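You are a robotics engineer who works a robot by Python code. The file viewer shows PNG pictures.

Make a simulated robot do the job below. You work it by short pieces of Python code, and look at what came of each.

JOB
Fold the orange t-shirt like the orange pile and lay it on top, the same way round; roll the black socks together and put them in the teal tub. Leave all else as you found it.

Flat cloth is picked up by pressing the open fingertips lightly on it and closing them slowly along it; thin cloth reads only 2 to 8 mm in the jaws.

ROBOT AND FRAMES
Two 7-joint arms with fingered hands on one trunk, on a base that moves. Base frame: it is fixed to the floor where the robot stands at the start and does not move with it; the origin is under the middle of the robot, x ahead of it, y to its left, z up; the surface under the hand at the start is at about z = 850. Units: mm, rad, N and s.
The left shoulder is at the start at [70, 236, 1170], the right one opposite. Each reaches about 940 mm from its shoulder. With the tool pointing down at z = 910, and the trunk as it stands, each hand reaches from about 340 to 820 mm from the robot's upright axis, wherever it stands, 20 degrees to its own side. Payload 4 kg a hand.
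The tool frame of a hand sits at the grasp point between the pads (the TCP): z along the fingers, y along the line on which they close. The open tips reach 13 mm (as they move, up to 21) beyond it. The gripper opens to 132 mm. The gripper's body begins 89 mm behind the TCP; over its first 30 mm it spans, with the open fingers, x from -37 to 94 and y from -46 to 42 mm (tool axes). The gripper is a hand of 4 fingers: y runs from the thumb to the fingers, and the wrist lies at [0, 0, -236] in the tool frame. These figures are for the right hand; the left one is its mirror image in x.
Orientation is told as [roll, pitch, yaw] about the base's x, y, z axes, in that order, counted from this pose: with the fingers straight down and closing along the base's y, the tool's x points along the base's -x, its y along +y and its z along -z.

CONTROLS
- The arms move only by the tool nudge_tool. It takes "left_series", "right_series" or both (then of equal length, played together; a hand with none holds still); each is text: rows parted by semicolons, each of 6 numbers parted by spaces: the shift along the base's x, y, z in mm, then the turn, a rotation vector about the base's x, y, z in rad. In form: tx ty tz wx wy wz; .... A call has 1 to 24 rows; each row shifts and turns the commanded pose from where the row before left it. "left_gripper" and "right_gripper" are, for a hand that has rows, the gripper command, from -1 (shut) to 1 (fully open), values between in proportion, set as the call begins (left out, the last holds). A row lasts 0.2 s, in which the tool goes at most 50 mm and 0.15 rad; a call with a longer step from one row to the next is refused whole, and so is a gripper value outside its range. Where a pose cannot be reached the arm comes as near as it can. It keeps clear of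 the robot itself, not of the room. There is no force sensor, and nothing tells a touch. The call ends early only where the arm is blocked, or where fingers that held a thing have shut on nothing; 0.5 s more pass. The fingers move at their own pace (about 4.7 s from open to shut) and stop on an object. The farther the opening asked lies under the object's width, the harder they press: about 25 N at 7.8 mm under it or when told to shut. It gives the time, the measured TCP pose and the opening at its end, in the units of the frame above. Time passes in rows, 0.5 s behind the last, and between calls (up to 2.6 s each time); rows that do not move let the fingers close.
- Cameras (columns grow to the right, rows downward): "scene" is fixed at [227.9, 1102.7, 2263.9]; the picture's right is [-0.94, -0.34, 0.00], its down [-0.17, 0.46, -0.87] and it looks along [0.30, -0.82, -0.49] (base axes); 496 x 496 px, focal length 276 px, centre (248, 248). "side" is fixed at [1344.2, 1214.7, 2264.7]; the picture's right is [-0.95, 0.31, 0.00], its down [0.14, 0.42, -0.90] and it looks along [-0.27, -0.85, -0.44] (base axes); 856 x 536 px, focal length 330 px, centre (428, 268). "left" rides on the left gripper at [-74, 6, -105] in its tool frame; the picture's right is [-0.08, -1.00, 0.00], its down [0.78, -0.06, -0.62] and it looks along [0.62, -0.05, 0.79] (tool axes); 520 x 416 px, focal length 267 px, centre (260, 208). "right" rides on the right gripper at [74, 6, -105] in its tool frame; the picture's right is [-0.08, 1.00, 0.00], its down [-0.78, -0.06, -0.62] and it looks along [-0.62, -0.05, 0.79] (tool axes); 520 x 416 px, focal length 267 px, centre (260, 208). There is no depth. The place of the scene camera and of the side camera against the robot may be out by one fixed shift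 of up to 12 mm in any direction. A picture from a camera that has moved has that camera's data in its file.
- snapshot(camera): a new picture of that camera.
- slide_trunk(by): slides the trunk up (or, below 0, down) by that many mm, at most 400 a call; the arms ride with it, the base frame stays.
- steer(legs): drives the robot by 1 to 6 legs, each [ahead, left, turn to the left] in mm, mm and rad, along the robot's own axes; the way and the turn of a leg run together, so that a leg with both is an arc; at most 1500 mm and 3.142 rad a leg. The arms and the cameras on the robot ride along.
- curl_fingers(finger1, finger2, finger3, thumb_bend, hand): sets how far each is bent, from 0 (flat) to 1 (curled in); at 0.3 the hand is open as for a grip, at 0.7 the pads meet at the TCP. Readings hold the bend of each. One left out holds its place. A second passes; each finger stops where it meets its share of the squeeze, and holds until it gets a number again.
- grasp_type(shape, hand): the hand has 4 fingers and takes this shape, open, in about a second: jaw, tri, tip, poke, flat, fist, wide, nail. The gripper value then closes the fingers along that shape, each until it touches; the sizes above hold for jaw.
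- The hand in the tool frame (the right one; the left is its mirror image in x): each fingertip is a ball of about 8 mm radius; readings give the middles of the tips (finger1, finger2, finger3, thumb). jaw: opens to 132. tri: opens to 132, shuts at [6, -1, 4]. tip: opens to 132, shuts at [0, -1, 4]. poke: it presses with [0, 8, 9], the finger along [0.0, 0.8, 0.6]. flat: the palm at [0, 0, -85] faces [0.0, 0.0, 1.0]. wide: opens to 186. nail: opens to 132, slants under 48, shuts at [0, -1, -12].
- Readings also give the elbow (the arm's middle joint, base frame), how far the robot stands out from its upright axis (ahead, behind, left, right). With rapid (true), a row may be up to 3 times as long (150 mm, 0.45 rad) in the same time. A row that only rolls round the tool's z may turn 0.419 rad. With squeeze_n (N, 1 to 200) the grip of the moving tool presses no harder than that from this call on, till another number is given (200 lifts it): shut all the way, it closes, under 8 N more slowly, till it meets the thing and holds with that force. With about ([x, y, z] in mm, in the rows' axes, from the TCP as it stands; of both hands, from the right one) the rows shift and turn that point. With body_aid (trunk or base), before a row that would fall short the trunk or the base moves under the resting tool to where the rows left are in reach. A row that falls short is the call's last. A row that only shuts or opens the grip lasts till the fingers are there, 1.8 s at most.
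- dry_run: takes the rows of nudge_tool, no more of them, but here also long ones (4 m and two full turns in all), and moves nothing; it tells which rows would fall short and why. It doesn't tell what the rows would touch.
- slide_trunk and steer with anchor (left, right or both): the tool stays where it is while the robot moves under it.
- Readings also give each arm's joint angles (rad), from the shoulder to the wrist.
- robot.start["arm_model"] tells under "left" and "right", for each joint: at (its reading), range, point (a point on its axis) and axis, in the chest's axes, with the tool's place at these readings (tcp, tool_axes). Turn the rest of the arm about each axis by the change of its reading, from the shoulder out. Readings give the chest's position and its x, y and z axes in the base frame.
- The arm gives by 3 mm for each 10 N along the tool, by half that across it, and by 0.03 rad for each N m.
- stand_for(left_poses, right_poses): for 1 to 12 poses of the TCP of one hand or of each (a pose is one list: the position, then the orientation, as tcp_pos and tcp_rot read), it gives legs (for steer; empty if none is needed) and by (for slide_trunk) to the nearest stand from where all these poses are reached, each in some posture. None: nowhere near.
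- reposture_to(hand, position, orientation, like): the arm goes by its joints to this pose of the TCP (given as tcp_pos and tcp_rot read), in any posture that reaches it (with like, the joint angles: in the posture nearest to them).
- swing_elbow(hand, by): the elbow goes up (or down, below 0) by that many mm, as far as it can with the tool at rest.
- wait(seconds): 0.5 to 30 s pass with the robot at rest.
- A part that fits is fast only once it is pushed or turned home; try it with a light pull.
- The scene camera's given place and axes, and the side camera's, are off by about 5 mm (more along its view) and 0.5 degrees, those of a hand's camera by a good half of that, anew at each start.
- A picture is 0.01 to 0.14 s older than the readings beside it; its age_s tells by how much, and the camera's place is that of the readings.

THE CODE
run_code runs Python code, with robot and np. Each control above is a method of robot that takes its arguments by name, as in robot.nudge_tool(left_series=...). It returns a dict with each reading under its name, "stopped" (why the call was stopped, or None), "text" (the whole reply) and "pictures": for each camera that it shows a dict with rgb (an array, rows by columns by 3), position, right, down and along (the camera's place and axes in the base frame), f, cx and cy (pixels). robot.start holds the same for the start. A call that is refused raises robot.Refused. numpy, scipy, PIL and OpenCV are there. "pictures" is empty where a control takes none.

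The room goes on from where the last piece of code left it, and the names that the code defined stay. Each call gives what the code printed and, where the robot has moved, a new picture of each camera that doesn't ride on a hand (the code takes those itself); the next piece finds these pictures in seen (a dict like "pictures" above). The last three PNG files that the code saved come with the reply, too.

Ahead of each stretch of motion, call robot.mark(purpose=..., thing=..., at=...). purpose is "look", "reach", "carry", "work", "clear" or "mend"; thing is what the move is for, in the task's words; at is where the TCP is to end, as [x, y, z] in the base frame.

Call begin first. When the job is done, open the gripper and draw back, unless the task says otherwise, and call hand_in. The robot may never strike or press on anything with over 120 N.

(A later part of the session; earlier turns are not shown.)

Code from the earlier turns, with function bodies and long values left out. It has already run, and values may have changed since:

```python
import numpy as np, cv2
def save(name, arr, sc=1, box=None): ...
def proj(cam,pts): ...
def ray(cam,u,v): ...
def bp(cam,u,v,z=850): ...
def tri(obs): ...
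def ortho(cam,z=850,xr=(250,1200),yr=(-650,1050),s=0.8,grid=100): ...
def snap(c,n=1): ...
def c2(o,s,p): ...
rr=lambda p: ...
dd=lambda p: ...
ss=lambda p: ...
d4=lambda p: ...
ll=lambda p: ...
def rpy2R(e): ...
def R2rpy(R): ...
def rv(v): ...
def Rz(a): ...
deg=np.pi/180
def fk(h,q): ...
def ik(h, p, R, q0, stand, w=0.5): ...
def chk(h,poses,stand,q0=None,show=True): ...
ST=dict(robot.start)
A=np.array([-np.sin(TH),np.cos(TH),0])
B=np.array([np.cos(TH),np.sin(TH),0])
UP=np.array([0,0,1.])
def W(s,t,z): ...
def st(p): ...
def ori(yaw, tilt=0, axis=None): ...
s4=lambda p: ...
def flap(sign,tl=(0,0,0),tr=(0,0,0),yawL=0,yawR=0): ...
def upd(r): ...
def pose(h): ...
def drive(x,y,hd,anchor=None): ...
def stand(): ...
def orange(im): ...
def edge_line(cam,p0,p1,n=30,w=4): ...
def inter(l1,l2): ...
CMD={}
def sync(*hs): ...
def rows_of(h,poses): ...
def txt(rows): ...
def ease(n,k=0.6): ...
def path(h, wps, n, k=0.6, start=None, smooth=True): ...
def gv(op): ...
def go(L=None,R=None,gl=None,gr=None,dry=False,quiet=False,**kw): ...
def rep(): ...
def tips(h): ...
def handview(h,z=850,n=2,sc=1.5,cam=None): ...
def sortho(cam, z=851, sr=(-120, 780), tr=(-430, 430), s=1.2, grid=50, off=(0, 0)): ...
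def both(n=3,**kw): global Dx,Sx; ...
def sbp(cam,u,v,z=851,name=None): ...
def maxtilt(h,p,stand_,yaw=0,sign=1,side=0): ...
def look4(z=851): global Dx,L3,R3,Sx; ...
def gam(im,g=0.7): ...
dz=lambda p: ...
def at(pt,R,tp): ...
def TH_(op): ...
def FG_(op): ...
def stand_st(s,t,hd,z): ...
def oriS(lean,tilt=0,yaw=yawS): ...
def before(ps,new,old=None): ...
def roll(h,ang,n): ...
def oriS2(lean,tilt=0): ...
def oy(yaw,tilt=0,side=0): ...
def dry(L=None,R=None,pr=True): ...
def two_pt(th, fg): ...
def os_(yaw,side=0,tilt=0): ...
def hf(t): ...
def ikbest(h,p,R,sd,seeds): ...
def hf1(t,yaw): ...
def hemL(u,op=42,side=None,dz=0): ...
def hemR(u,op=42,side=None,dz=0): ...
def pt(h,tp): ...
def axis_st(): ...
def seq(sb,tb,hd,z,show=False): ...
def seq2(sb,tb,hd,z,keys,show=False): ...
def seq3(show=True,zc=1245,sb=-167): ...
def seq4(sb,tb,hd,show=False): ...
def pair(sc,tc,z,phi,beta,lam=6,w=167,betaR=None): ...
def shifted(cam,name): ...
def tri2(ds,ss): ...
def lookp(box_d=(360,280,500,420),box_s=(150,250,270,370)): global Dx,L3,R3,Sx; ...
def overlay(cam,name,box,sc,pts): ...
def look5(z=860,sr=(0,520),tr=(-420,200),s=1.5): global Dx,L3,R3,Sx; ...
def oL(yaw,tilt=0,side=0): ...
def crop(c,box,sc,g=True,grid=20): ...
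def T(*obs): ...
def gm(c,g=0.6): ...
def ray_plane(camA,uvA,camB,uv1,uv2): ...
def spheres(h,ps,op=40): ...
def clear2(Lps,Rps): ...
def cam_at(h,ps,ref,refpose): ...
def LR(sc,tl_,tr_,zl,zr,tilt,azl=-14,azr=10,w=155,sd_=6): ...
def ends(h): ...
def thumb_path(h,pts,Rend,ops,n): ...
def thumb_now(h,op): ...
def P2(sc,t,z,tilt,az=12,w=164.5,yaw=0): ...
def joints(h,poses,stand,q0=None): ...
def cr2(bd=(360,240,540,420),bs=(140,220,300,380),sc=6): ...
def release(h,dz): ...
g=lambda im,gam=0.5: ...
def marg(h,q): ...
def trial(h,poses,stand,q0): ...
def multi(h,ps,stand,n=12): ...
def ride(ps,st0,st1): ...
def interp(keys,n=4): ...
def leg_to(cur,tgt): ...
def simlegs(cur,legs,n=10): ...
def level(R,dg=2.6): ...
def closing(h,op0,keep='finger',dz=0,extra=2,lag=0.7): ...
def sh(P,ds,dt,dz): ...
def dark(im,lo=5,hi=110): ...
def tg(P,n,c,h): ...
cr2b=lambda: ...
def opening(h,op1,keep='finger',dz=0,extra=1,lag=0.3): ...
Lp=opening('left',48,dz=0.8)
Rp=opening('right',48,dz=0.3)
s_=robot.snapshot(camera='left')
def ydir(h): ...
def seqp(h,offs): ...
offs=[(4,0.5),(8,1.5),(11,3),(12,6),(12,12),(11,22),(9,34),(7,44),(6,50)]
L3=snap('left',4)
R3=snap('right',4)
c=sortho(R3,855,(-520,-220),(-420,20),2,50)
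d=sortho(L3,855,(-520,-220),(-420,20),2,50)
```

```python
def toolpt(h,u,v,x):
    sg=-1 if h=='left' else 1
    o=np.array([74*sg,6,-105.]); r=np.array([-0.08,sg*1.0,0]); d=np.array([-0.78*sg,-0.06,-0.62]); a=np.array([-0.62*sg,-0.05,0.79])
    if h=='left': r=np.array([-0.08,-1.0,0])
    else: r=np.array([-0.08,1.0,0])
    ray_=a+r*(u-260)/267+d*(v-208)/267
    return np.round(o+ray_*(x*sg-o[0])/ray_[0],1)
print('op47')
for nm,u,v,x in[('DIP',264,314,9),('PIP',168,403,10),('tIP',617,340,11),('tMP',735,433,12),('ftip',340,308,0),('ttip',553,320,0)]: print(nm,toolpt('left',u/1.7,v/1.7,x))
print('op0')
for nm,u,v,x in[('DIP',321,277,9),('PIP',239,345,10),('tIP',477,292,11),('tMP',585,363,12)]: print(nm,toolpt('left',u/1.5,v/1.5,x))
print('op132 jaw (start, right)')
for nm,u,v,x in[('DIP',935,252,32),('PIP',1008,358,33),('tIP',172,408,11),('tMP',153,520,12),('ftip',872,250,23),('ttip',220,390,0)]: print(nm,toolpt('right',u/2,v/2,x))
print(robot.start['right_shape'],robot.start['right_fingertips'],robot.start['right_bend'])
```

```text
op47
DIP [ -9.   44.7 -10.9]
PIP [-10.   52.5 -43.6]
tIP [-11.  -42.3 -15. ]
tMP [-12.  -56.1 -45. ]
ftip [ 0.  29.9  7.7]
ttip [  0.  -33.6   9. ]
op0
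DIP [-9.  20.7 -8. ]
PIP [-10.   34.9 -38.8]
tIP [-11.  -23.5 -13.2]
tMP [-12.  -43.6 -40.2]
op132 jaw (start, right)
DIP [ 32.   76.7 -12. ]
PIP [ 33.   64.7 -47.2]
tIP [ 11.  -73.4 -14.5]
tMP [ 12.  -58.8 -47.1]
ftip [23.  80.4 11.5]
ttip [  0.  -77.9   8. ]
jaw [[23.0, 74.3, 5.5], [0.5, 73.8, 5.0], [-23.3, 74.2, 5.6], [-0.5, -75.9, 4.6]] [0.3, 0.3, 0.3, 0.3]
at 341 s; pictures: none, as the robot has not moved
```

```python
def udir(psi): return Rz(-psi*deg)@B      # rolling direction, psi>0 turns toward -s
def RO(psi,tilt,side=0,rear='finger'):
    # tilt>0: wrist toward the rolling direction; side>0: wrist toward the robot (-s side)
    return Rz(-psi*deg)@oy(90 if rear=='finger' else -90,tilt,-side)
def scan(h,s,t,psi,stn,q0,side=0,rear='finger'):
    out=[]
    q,e,er=ik(h,W(s,t,875),RO(psi,0,side,rear),q0,stn); q,e,er=ik(h,W(s,t,875),RO(psi,0,side,rear),q,stn)
    for sg in(-1,1):
        qq=q.copy(); last=None
        for tl in range(0,81,5):
            qq,e,er=ik(h,W(s,t,875),RO(psi,sg*tl,side,rear),qq,stn)
            if e+200*er>1.5: break
            last=sg*tl
        out.append(last)
    return out,np.round(q,1)
stn0=stand()
for z in (1244,1380):
  stn=stn0[:3]+(z,)
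  for s,t,psi in[(-305,-350,8),(-315,-250,12),(-335,-160,30),(-390,-100,45)]:
    print(z,(s,t),'L',*scan('left',s,t,psi,stn,np.array([1.86,0.19,-2.23,1.68,-0.94,0.23,-1.19])),'R',*scan('right',s,t,psi,stn,np.array([1.9,0.1,-2.2,1.5,-1.1,0.4,1.0])),'Lthumb',scan('left',s,t,psi,stn,np.array(ST['left_joint angles']),rear='thumb')[0])
```

```text
1244 (-305, -350) L [-80, 35] [ 1.9  0.3 -2.3  1.9 -0.9  0.2 -1.3] R [-15, 80] [ 1.8 -0.1 -2.1  1.5 -1.1  0.3  1.3] Lthumb [-80, 35]
1244 (-315, -250) L [-80, 20] [ 1.9  0.  -2.2  1.6 -0.9  0.3 -1.3] R [-25, 80] [ 1.8  0.1 -2.1  1.6 -1.   0.3  1.2] Lthumb [-80, 20]
1244 (-335, -160) L [-80, 10] [ 1.9 -0.3 -2.3  1.2 -0.9  0.5 -1.6] R [-35, 80] [ 1.8  0.3 -2.2  1.6 -1.   0.2  1.4] Lthumb [-80, 10]
1244 (-390, -100) L [None, None] [ 1.5 -0.4 -1.7  0.8 -1.4  0.  -2.3] R [-35, 80] [ 1.9  0.5 -2.2  1.8 -1.1  0.2  1.5] Lthumb [None, None]
1380 (-305, -350) L [-80, 35] [ 1.7  0.2 -2.4  1.7 -0.8  0.  -1.4] R [-15, 80] [ 1.5 -0.2 -2.2  1.2 -0.9  0.2  1.2] Lthumb [-80, 35]
1380 (-315, -250) L [-80, 15] [ 1.6 -0.1 -2.3  1.3 -0.8  0.2 -1.4] R [-25, 80] [ 1.6 -0.  -2.3  1.3 -0.9  0.1  1.1] Lthumb [-80, 15]
1380 (-335, -160) L [-80, 10] [ 1.6 -0.4 -2.5  1.  -0.7  0.5 -1.6] R [-30, 80] [ 1.6  0.2 -2.2  1.4 -0.9  0.1  1.3] Lthumb [-80, 15]
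1380 (-390, -100) L [None, None] [ 0.9 -0.4 -0.9  0.6 -1.2 -1.1 -3. ] R [-35, 80] [ 1.6  0.4 -2.3  1.6 -0.9  0.   1.4] Lthumb [None, None]
at 341 s; pictures: none, as the robot has not moved
```

```python
for sb,tb,hd in[(-774,-494,62),(-774,-494,80),(-774,-494,90),(-740,-580,75),(-700,-650,62),(-720,-620,80),(-640,-700,62)]:
  for z in (1244,):
    stn=stand_st(sb,tb,hd,z); out=[]
    for s,t,psi in[(-302,-350,2),(-315,-250,12),(-335,-160,25),(-390,-100,42)]:
        o,q=scan('right',s,t,psi,stn,np.array([1.9,0.3,-2.2,1.5,-1.1,0.4,1.2])); out.append(o)
    tub=trial('right',[(W(-415,190,930),RO(30,0))]*2,stn,np.array([1.9,0.5,-2.2,1.2,-1.1,0.4,1.2]))
    print(sb,tb,hd,z,out,'tub %.0f'%tub[0])
```

```text
-774 -494 62 1244 [[-15, 80], [-25, 80], [-35, 80], [-40, 80]] tub 0
-774 -494 80 1244 [[-35, 80], [-45, 80], [-40, 80], [-40, 80]] tub 0
-774 -494 90 1244 [[-45, 80], [-45, 80], [-40, 80], [-40, 80]] tub 0
-740 -580 75 1244 [[-40, 80], [-45, 80], [-45, 80], [-40, 80]] tub 0
-700 -650 62 1244 [[-40, 80], [-50, 80], [-45, 80], [-40, 80]] tub 23
-720 -620 80 1244 [[-50, 80], [-45, 80], [-40, 80], [-35, 80]] tub 0
-640 -700 62 1244 [[-50, 80], [-50, 80], [-45, 80], [-40, 80]] tub 37
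at 341 s; pictures: none, as the robot has not moved
```

```python
robot.mark(purpose='reach',thing='cuffs of the stacked black socks',at=[float(v) for v in W(-302,-352,850)])
upd(robot.grasp_type(shape='jaw',hand='right'))
r=drive(*stand_st(-752,-575,76,0)[:3]); print(r['stopped']); sync(); rep(); print(axis_st())
R_=RO(2,-22)
gR=at(W(-302,-322,890),R_,TH_(44))
gL=(W(-262,-750,985),oy(-90))
Lp=path('left',[gL],14); Rp=path('right',[gR],14)
print([round(clear2(a,b)) for a,b in zip(Lp,Rp)])
dry(Lp,Rp)
```

```text
None
left [ 259.1 -233.5  915.1] st [-247.2 -513.5] err [0. 0. 0.] rot err 0.000 open 46.9 bend [0.02, 0.56, 0.02, 0.56] tips [[-22.9, 102.4, -12.2], [0.1, 31.5, 5.4], [23.2, 101.8, -11.4], [0.2, -32.7, 3.9]] q [1.794, 0.377, -1.913, 1.805, -1.229, 0.122, 1.902]
right [ 524.7 -282.6  916.1] st [-311.1 -251.1] err [0. 0. 0.] rot err 0.000 open 131.9 bend [0.29, 0.3, 0.3, 0.3] tips [[22.7, 74.7, 4.8], [0.5, 73.6, 4.5], [-22.7, 73.8, 4.7], [-0.2, -75.4, 3.5]] q [1.925, 0.688, -2.103, 1.918, -1.15, 0.143, 1.686]
t 344.1 chest z 1244.0
[-751.2 -572.4   75.4]
[57, 62, 70, 81, 95, 110, 127, 143, 158, 172, 181, 179, 177, 177]
['every row is in reach']
at 344 s; pictures: scene, side
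```

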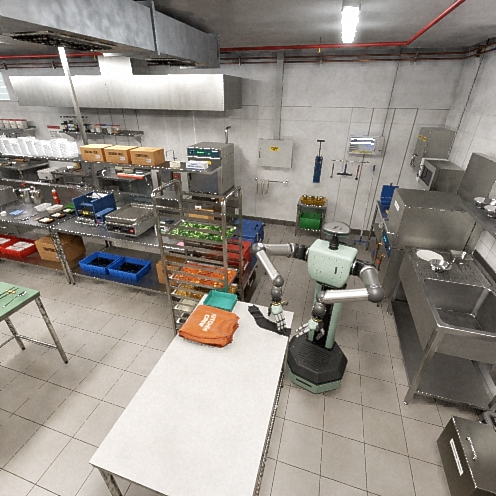

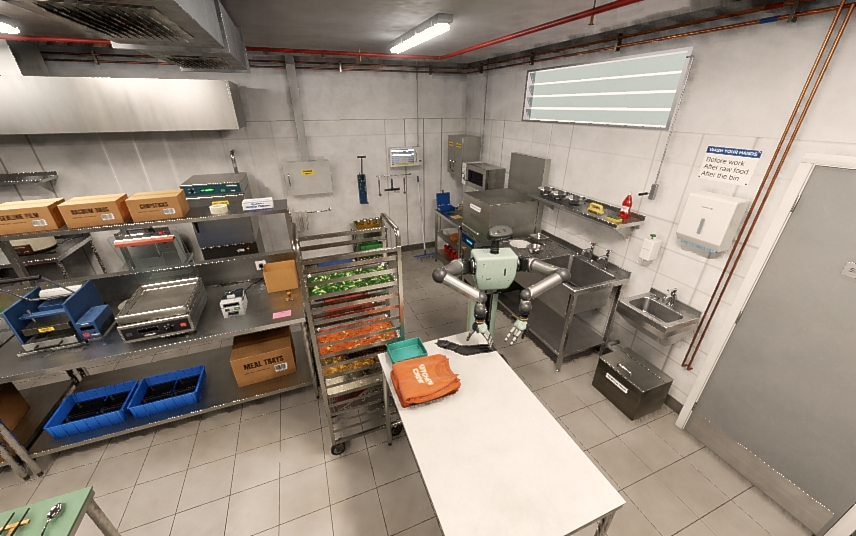

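```python
go(Lp,Rp,None,44)
print(np.round([[*st(p),p[2]] for p in tips('right')],1))
R3=snap('right',5)
save('a.png',g(R3['rgb'],0.5),2.2)
save('b.png',g(sortho(R3,854,(-400,-220),(-420,-200),4,20),0.5))
```

```text
left [  25.1 -261.3  985. ] st [-261.9 -748.7] err [1.3 0.2 0. ] rot err 0.004 open 46.9 bend [0.02, 0.56, 0.02, 0.56] tips [[-22.9, 102.4, -12.2], [0.1, 31.5, 5.4], [23.2, 101.8, -11.4], [0.2, -32.7, 3.9]] q [2.192, 0.984, -2.155, 2.19, -1.34, 0.239, 1.386]
right [ 423.6 -278.7  881.9] st [-301.5 -351.8] err [ 0.9 -0.6 -0. ] rot err 0.002 open 44.5 bend [0.57, 0.57, 0.57, 0.56] tips [[23.3, 29.9, 4.6], [0.4, 30.1, 5.2], [-23.2, 29.3, 4.7], [-0.4, -32.2, 2.9]] q [1.902, 0.007, -2.224, 1.735, -1.272, 0.176, 1.4]
t 348.0 chest z 1243.8
[[-323.9 -378.5  866.4]
 [-301.1 -377.7  865.8]
 [-277.5 -376.4  866.5]
 [-302.2 -320.9  891.3]]
at 348 s; pictures: scene, side, a.png, b.png
```

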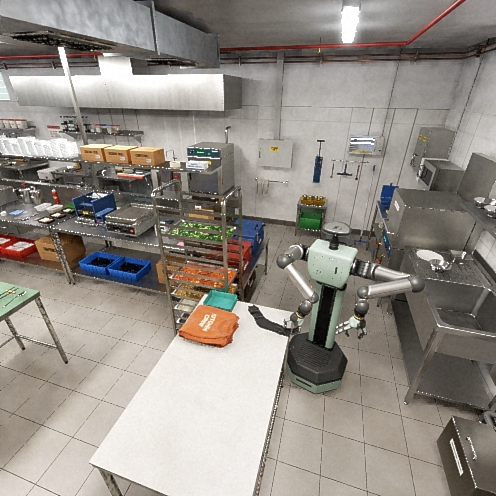

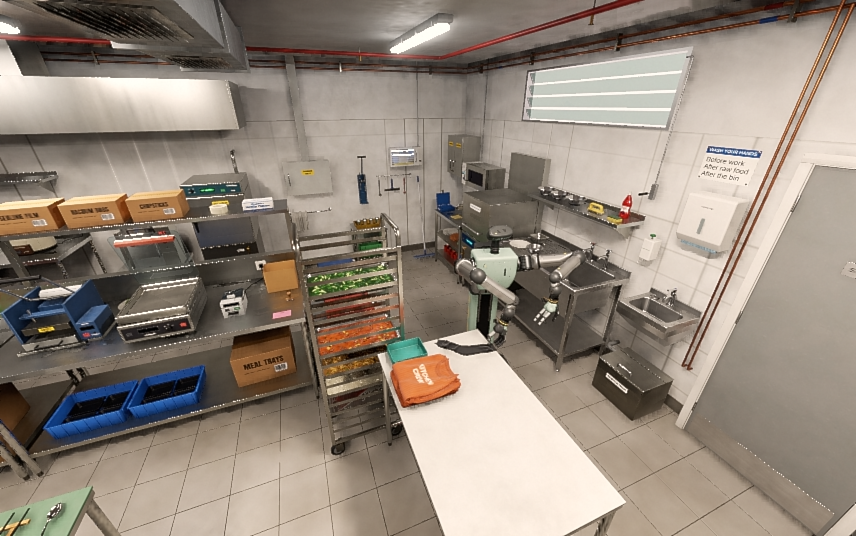

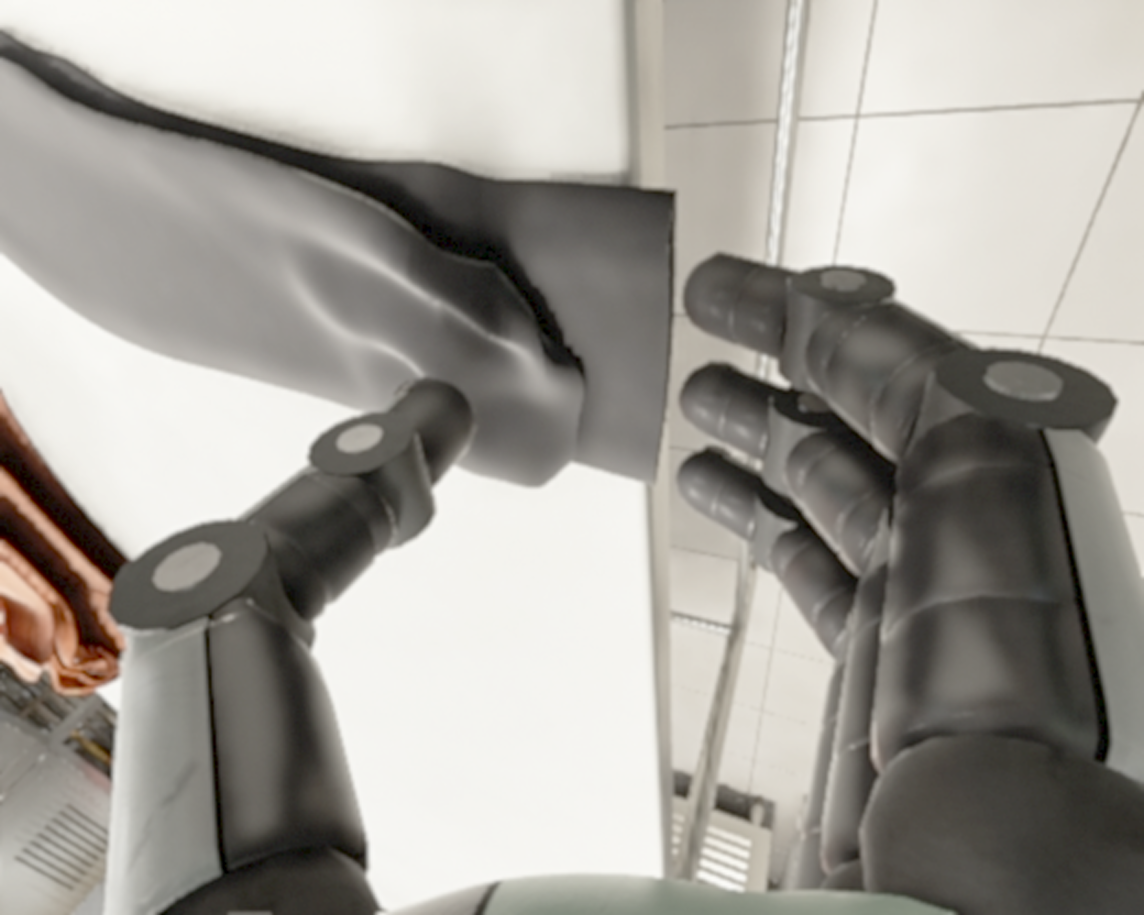

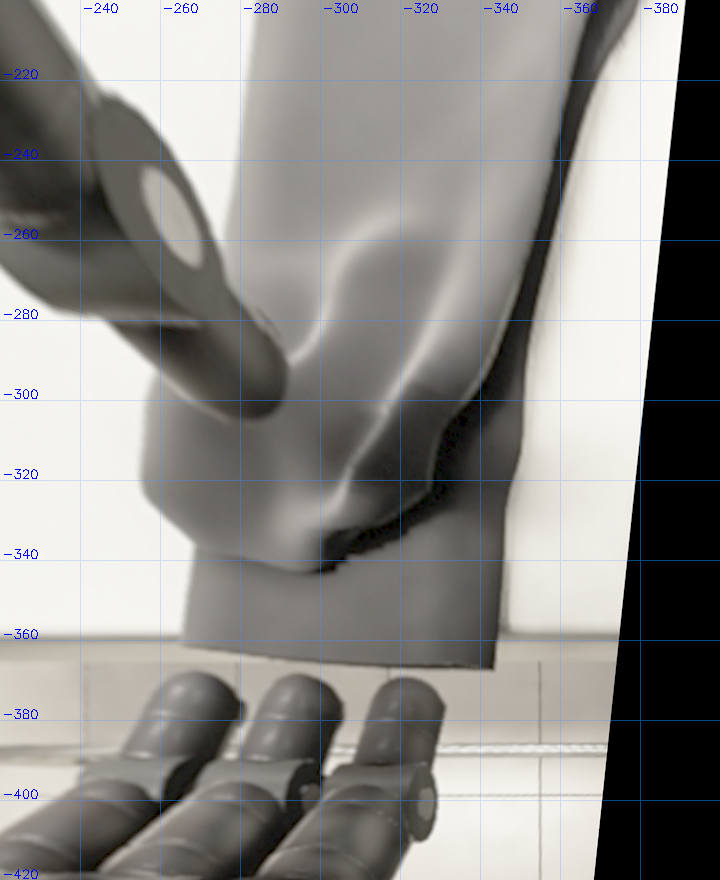

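```python
def TP(s,t,z,psi,tilt,op,side=0): return at(W(s,t,z),RO(psi,tilt,side),(0,-(op/2+10),3.2))
def tipst(h='right'): return np.round([[*st(p),p[2]] for p in tips(h)],1)
Rp=[TP(-301,-320.5,z,2,tl,44.5) for z,tl in[(886,-22.5),(877,-23.5),(868,-24.5),(862,-25),(859.5,-25),(859,-25)]]+[TP(-301+0.1*d,-320.5-d,859,2,-25,44.5) for d in(2,6,11,16,19,20)]
go(None,Rp)
print(tipst())
R3=snap('right',5)
save('a.png',g(R3['rgb'],0.5),2.2)
```

```text
left [  25.1 -261.5  984.7] st [-262.1 -748.7] err [ 1.3 -0.  -0.3] rot err 0.004 open 46.9 bend [0.02, 0.56, 0.02, 0.56] tips [[-22.9, 102.4, -12.2], [0.1, 31.5, 5.4], [23.2, 101.8, -11.4], [0.2, -32.7, 3.9]] q [2.192, 0.983, -2.155, 2.19, -1.34, 0.237, 1.386]
right [ 404.9 -277.1  849.6] st [-298.9 -370.4] err [ 0.8 -0.9  1.3] rot err 0.000 open 44.5 bend [0.57, 0.57, 0.57, 0.56] tips [[23.3, 29.9, 4.6], [0.4, 30.1, 5.2], [-23.2, 29.3, 4.7], [-0.2, -33.3, 3.3]] q [1.815, -0.103, -2.251, 1.623, -1.297, 0.157, 1.419]
t 350.7 chest z 1243.8
[[-321.3 -396.3  832.8]
 [-298.4 -395.4  832.2]
 [-274.9 -394.1  833. ]
 [-299.8 -338.8  860.7]]
at 351 s; pictures: scene, side, a.png
```

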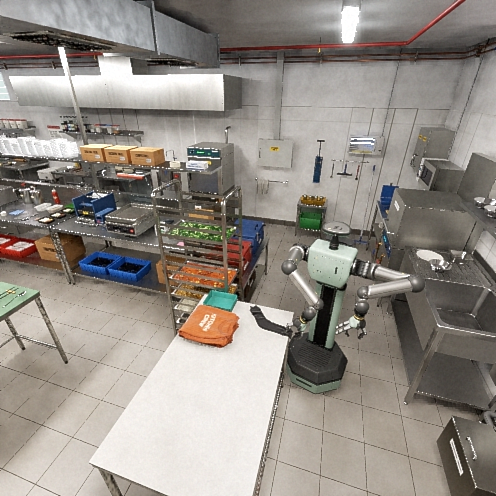

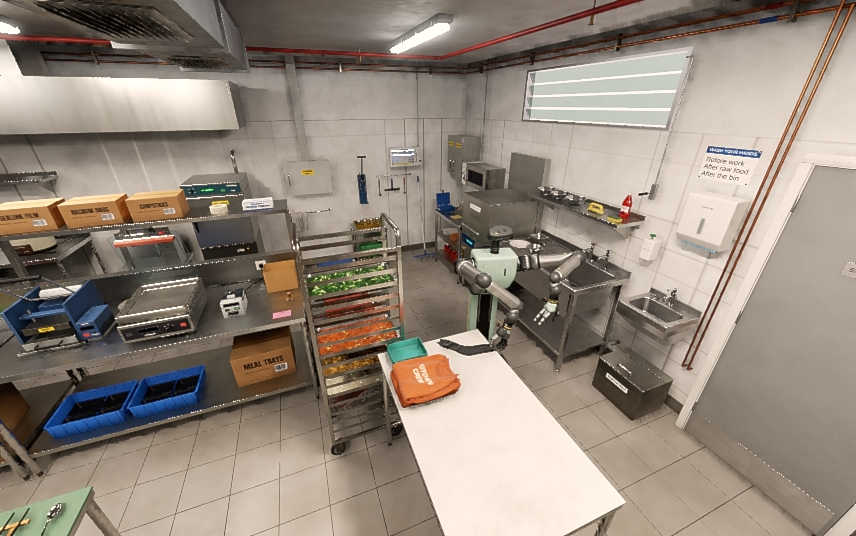

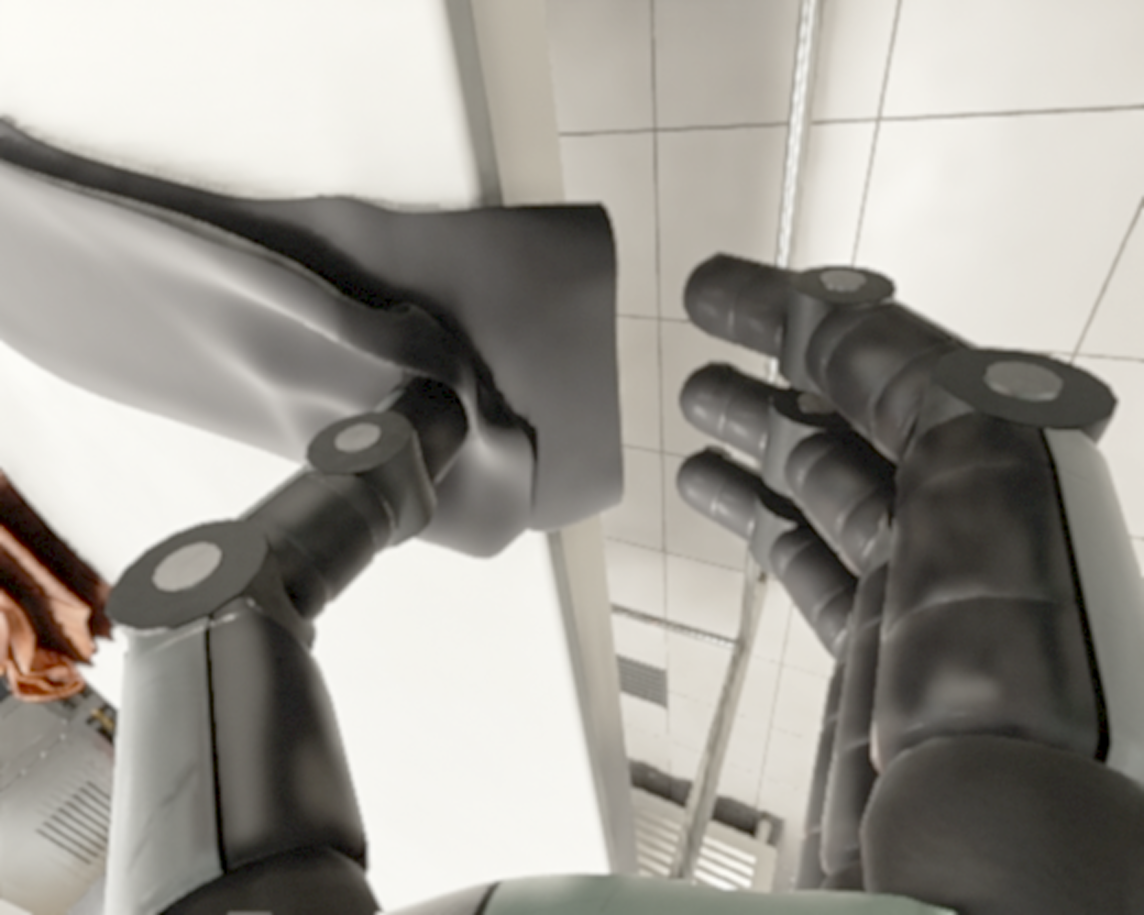

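```python
def onS(cam,u,v,s0):
    o=np.array(cam['position']); d=np.array(cam['along'])+np.array(cam['right'])*(u-cam['cx'])/cam['f']+np.array(cam['down'])*(v-cam['cy'])/cam['f']
    lam=(s0-(o-W(0,0,0))@A)/(d@A); p=o+lam*d; return np.round([*st(p),p[2]],1)
for s0 in(-345,-341,-337): print('near corner',onS(R3,605/2.2,205/2.2,s0))
for s0 in(-267,-263,-259): print('far corner',onS(R3,622/2.2,497/2.2,s0))
print('top end',onS(R3,535/2.2,428/2.2,-295))
for u,v in[(480,195),(500,200),(548,540),(600,860),(445,5)]: print('edge',np.round(st(bp(R3,u/2.2,v/2.2,850)),1))
```

```text
near corner [-345.  -379.8  845.3]
near corner [-341.  -373.5  830.8]
near corner [-337.  -367.1  816.2]
far corner [-267.  -373.5  833.3]
far corner [-263.  -371.7  829.2]
far corner [-259.  -369.8  825. ]
top end [-295.  -358.2  845.9]
edge [-347.8 -358. ]
edge [-347. -362.]
edge [-261.8 -358.7]
edge [ -33.7 -354. ]
edge [-374.6 -358.3]
at 351 s; pictures: none, as the robot has not moved
```

```python
Rp1=[TP(-299.5,-340.5,859.5,2,tl,op) for tl,op in[(-30,41),(-36,37),(-41,36),(-43,36)]]
dry(None,Rp1)
ops=[33,27.5,22,16.5,11,5.5,2,2,2]; tls=[-36,-28,-20,-12,-4,4,11,16,19]; dts=[0,0,1,2,3,3,2,1,0]; dzs=[0,0,0,0.5,1,2,3,4,5]
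Rp2=[TP(-299.5,-340.5-d,859.5+z,2,tl,op) for tl,op,d,z in zip(tls,ops,dts,dzs)]
for (p,R),op in zip(Rp1+Rp2,[41,37,36,36]+ops):
    f=p+R@np.array([0,op/2+8,5.2]); print(np.round([st(f)[1],f[2]],1),end=' ')
```

```text
['every row is in reach']
[-390.6  828.3] [-383.8  825.6] [-379.9  822.6] [-378.6  821.2] [-380.6  827.9] [-379.7  836.4] [-378.4  843.9] [-375.8  850.9] [-372.3  856.5] [-367.1  861.1] [-362.5  864.4] [-361.3  867.1] [-360.   869.1]
at 351 s; pictures: scene, side
```

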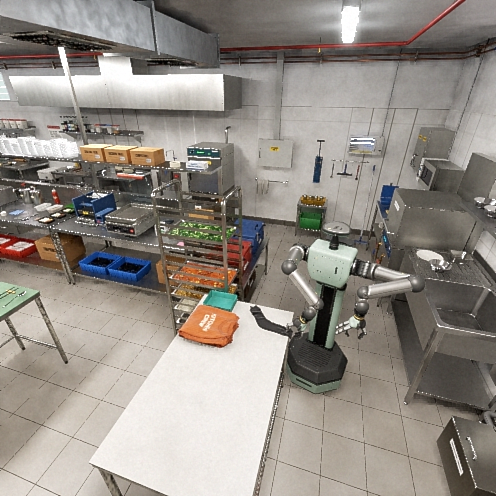

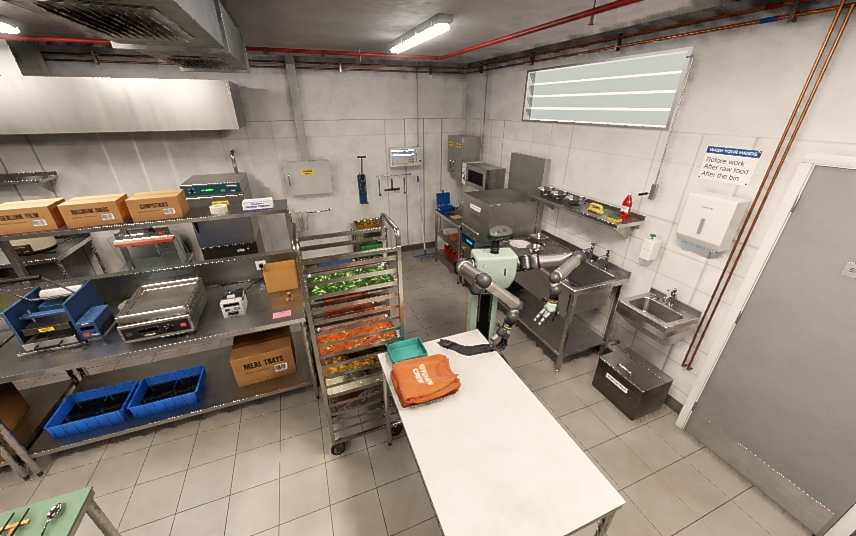

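```python
robot.mark(purpose='work',thing='black socks, rolling them together from the cuffs',at=[float(v) for v in W(-302,-320,872)])
Rp1=[TP(-299.5,-340.5,859.5,2,tl,op) for tl,op in[(-32,41),(-39,36),(-43,31),(-44,31)]]
go(None,Rp1,None,31,quiet=True)
print(tipst(),ST['right_opening'],ST['right_joint angles'])
R3=snap('right',5)
save('a.png',g(R3['rgb'],0.5),2.2)
```

```text
[[-323.  -373.1  826.6]
 [-298.8 -371.9  826.6]
 [-275.5 -371.4  826.4]
 [-300.8 -339.5  860.9]] 32.1 [1.726, -0.396, -2.423, 1.381, -1.478, 0.253, 1.408]
at 352 s; pictures: scene, side, a.png
```

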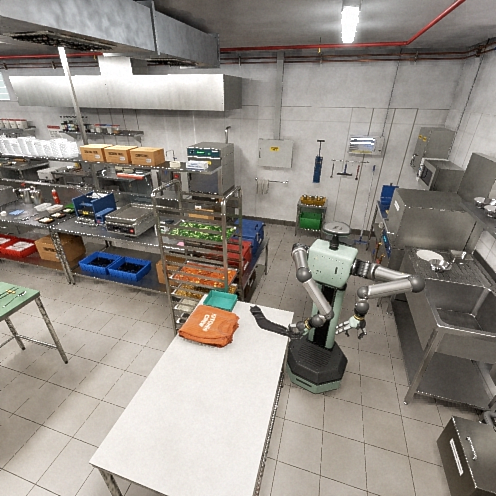

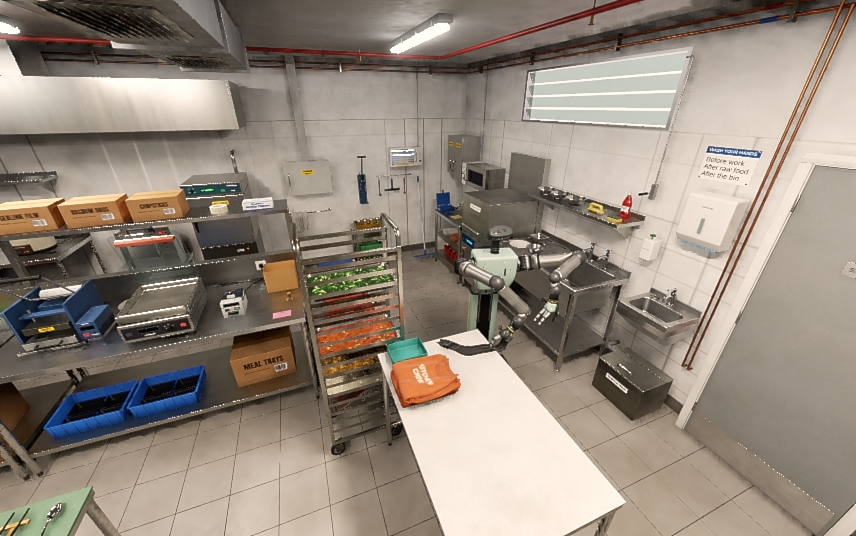

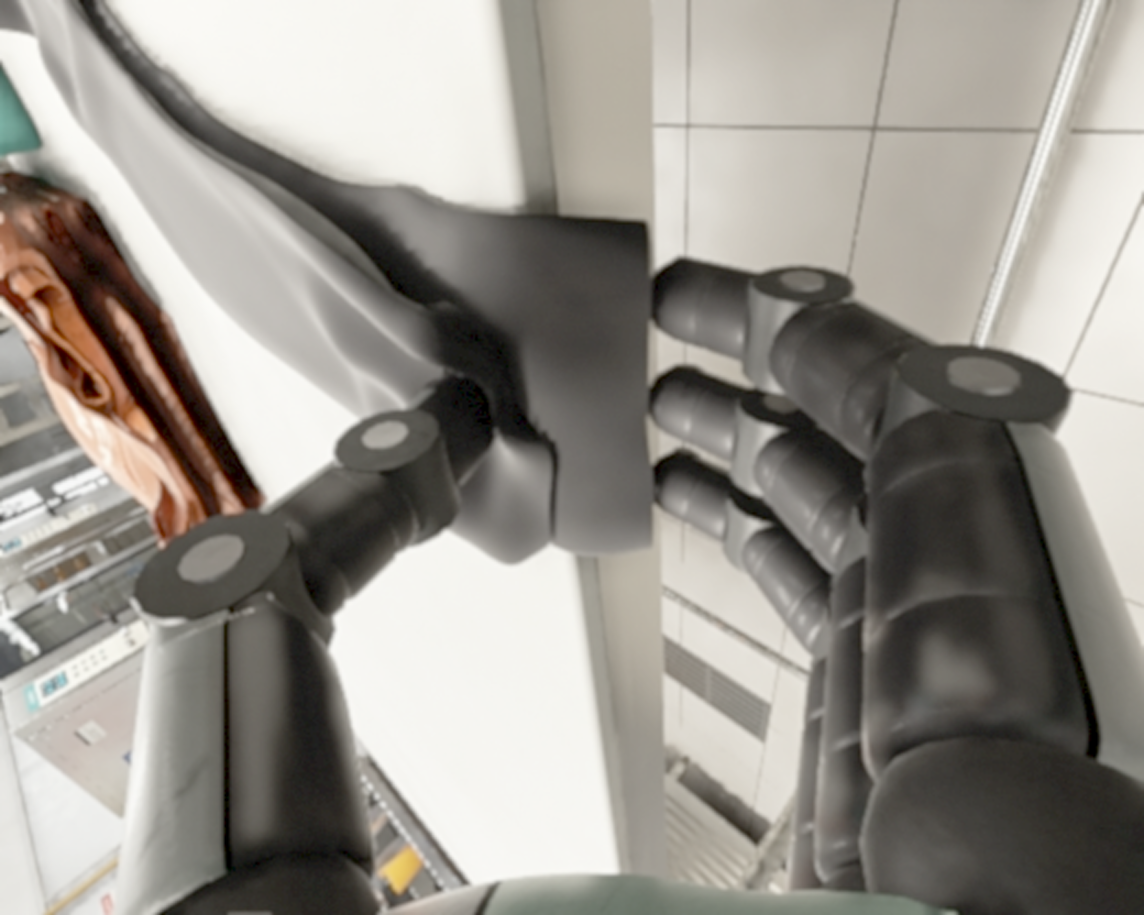

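```python
for s0 in(-347,-345,-343,-341): print('near corner',onS(R3,645/2.2,224/2.2,s0))
for s0 in(-275,-271,-267,-263): print('far corner',onS(R3,650/2.2,547/2.2,s0))
for s0 in(-305,-300,-295): print('top end',onS(R3,553/2.2,447/2.2,s0))
rep()
```

```text
near corner [-347.  -383.5  847.6]
near corner [-345.  -379.   841.8]
near corner [-343.  -374.4  836.1]
near corner [-341.  -369.9  830.4]
far corner [-275.  -379.3  843.3]
far corner [-271.  -376.8  840.3]
far corner [-267.  -374.3  837.2]
far corner [-263.  -371.8  834.2]
top end [-305.  -366.3  856.4]
top end [-300.  -360.8  851.9]
top end [-295.  -355.3  847.3]
left [  25.2 -261.5  984.8] st [-262.1 -748.6] err [ 1.4 -0.  -0.2] rot err 0.004 open 46.9 bend [0.02, 0.56, 0.02, 0.56] tips [[-22.9, 102.4, -12.2], [0.1, 31.5, 5.4], [23.2, 101.8, -11.4], [0.2, -32.7, 3.9]] q [2.192, 0.981, -2.154, 2.19, -1.34, 0.239, 1.388]
right [ 415.3 -277.2  845.1] st [-299.6 -360. ] err [ 1.1 -0.7  1. ] rot err 0.006 open 32.1 bend [0.61, 0.61, 0.61, 0.6] tips [[23.8, 21.7, 4.9], [-0.4, 21.4, 5.1], [-23.7, 21.7, 5.0], [0.6, -25.7, 2.8]] q [1.726, -0.396, -2.423, 1.381, -1.478, 0.253, 1.408]
t 352.2 chest z 1243.4
at 352 s; pictures: none, as the robot has not moved
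```

```python
ops=[28,22.5,17,11.5,6,2,2,2,2]; tls=[-36,-27.6,-19.2,-10.8,-2.4,6,13,18,20]; dts=[0,1,2,3,4,3,2,1,0]; dzs=[0,0,0,0.5,1,2,3,4,5]
Rp2=[TP(-299.5,-340.5-d,859.5+z,2,tl,op) for tl,op,d,z in zip(tls,ops,dts,dzs)]
go(None,Rp2,None,1.5,squeeze_n=20)
print(tipst())
R3=snap('right',5)
save('a.png',g(R3['rgb'],0.5),2.2)
```

```text
left [  25.8 -261.6  984.8] st [-262.3 -748. ] err [ 2.  -0.1 -0.2] rot err 0.004 open 46.9 bend [0.02, 0.56, 0.02, 0.56] tips [[-22.9, 102.4, -12.2], [0.1, 31.5, 5.4], [23.2, 101.8, -11.4], [0.2, -32.7, 3.9]] q [2.192, 0.984, -2.155, 2.19, -1.34, 0.239, 1.384]
right [ 427.2 -276.7  871.8] st [-299.7 -348.1] err [ 1.7 -0.5  0.5] rot err 0.003 open 0.0 bend [0.73, 0.72, 0.73, 0.66] tips [[23.3, 0.9, 4.9], [-1.3, 1.3, 5.9], [-23.2, -1.3, 5.5], [-0.5, -18.1, 3.8]] q [1.84, 0.613, -2.204, 1.852, -0.756, 0.274, 1.028]
t 355.3 chest z 1243.4
[[-322.9 -351.4  867.6]
 [-298.3 -351.3  866.7]
 [-276.5 -347.9  866.1]
 [-299.8 -332.4  862. ]]
at 355 s; pictures: scene, side, a.png
```

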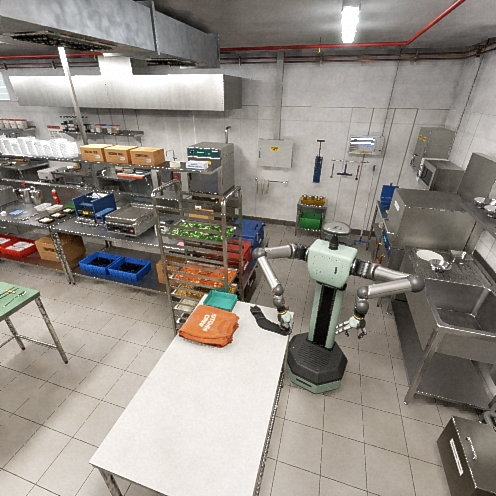

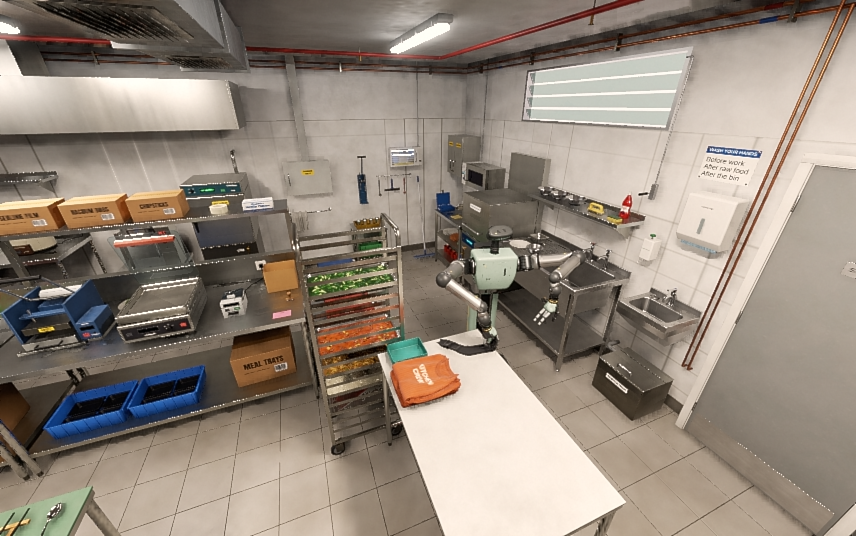

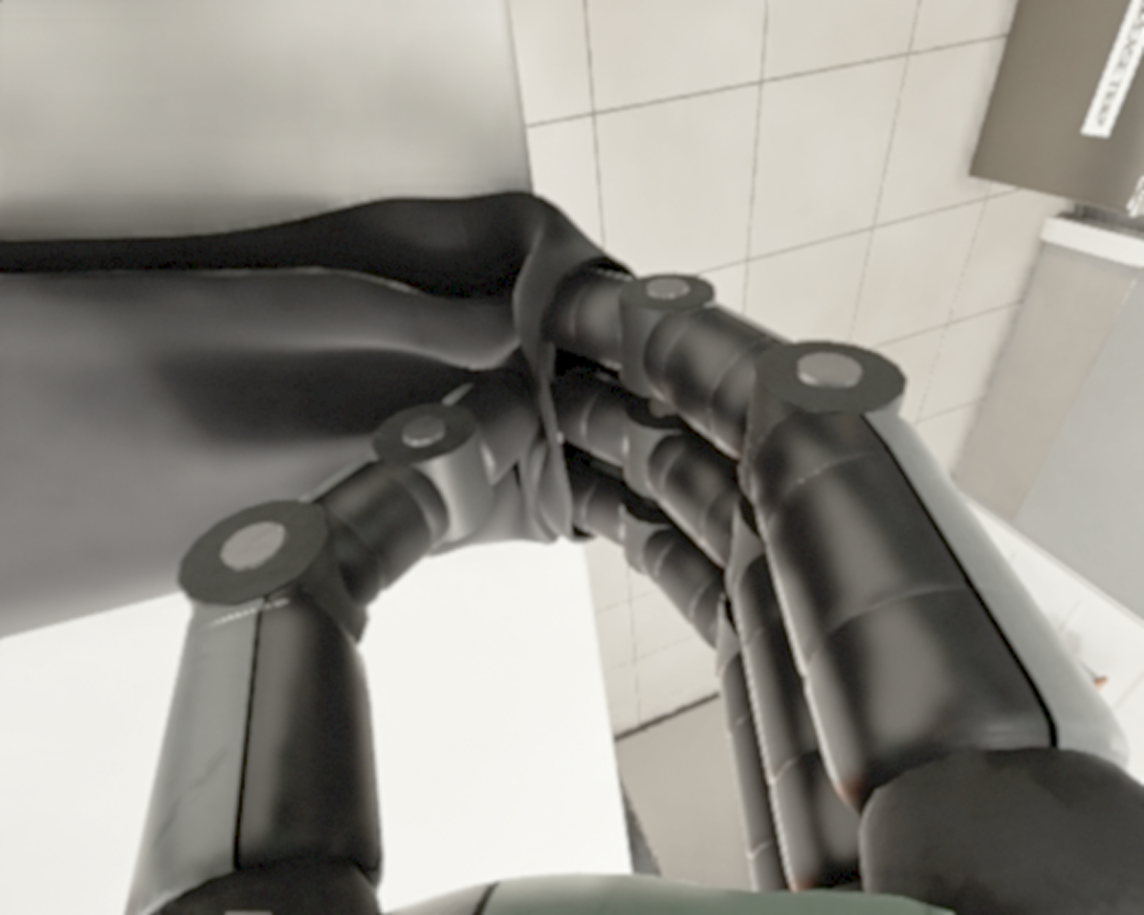

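```python
PJ=(0,-8.4,4.8)
def PP(s,t,z,psi,tilt,pj=None,side=0): return at(W(s,t,z),RO(psi,tilt,side),PJ if pj is None else pj)
print(pt('right',PJ))
Rp=path('right',[PP(-301,-335,875,4,30),PP(-304,-318,881,6,42),PP(-308,-298,877,8,50)],8,k=0.5)
go(None,Rp,quiet=True)
print(tipst())
R3=snap('right',5)
save('a.png',g(R3['rgb'],0.5),2.2)
```

```text
[-300.  -341.8  864.4]
[[-331.9 -296.8  880.1]
 [-306.3 -307.5  887.6]
 [-285.9 -290.3  880. ]
 [-308.3 -292.6  877.6]]
at 358 s; pictures: scene, side, a.png
```

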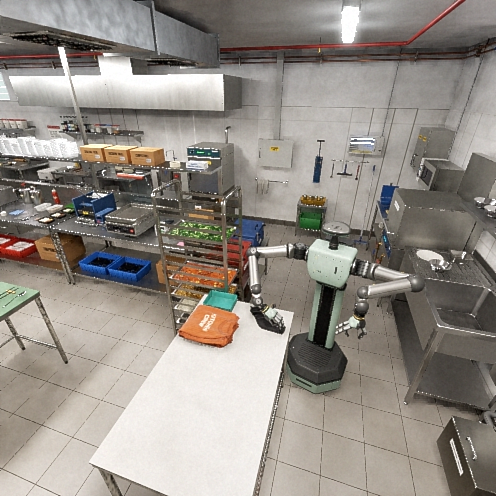

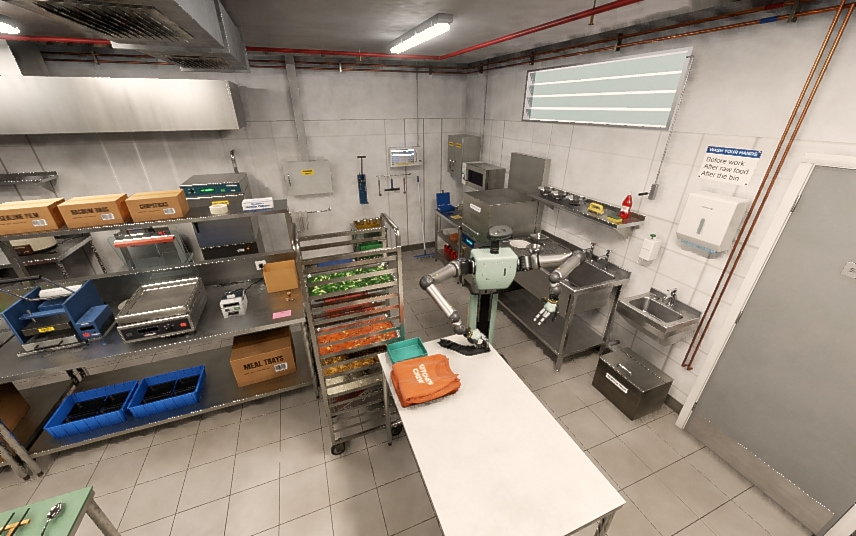

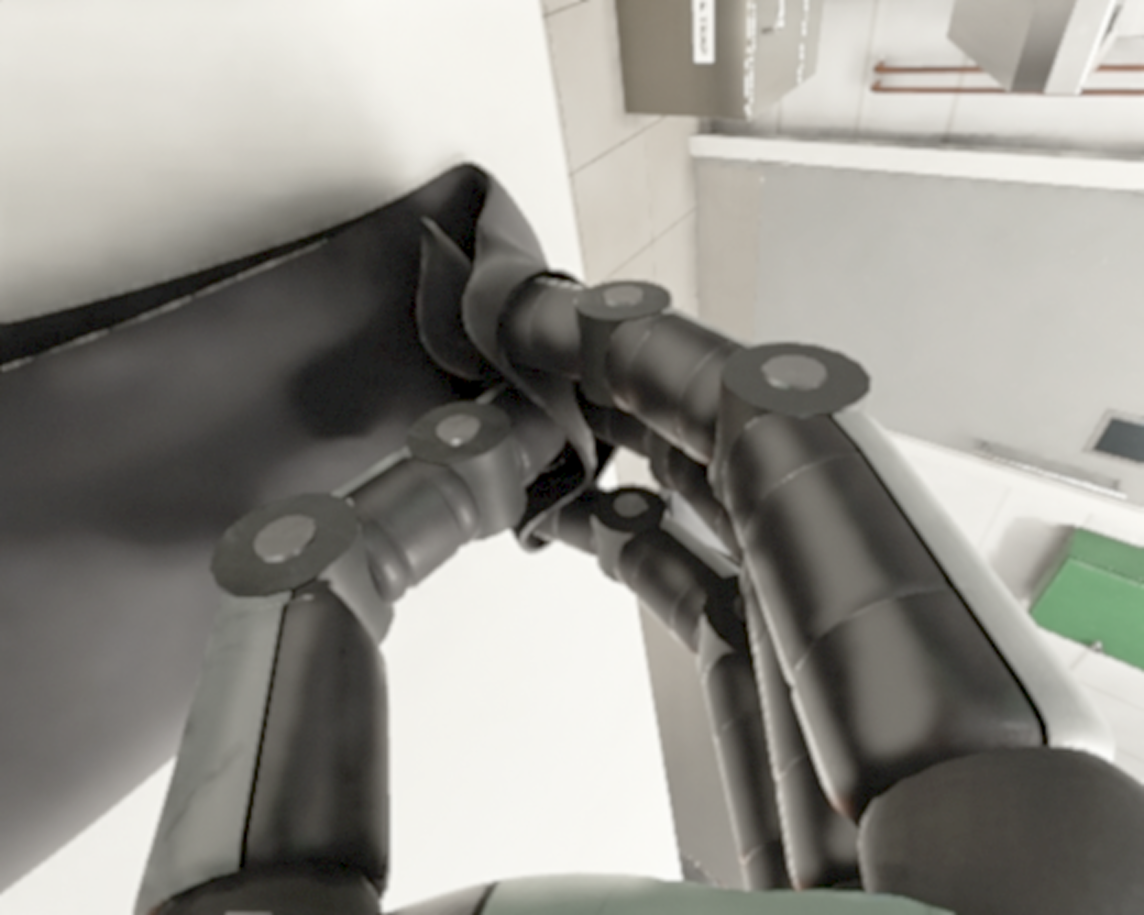

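```python
print(ST['right_fingertips'],ST['right_bend'],ST['right_opening'])
def TPu(s,t,z,psi,tilt,op,du=0):
    p,R=TP(s,t,z,psi,tilt,op); return (p+udir(psi)*du,R)
seq=[(0,872,50,0),(2,868,50,3),(6,866.5,49,8),(12,866,47,13),(19,866,44,19),(26,867,40,24),(31,870,34,30),(33,877,27,34),(30,884,19,34),(23,888,11,34),(14,889,4,34),(6,888,-1,34),(2,887,-3,34)]
Rp=[TPu(-308.3,-292.6,z,8,tl,op,du) for du,z,tl,op in seq]
go(None,Rp,None,34,quiet=True)
print(tipst(),ST['right_opening'])
R3=snap('right',5)
save('a.png',g(R3['rgb'],0.5),2.2)
save('b.png',g(sortho(R3,860,(-400,-220),(-380,-180),4,20),0.5))
```

```text
[[23.7, -7.6, 1.2], [-0.2, 7.2, 7.2], [-22.8, -7.7, 1.2], [-0.3, -10.1, 2.1]] [0.77, 0.7, 0.77, 0.69] 0.0
[[-324.8 -344.4  883.1]
 [-302.5 -341.2  882.9]
 [-279.3 -338.5  883.5]
 [-309.2 -289.7  888.3]] 35.4
at 361 s; pictures: scene, side, a.png, b.png
```

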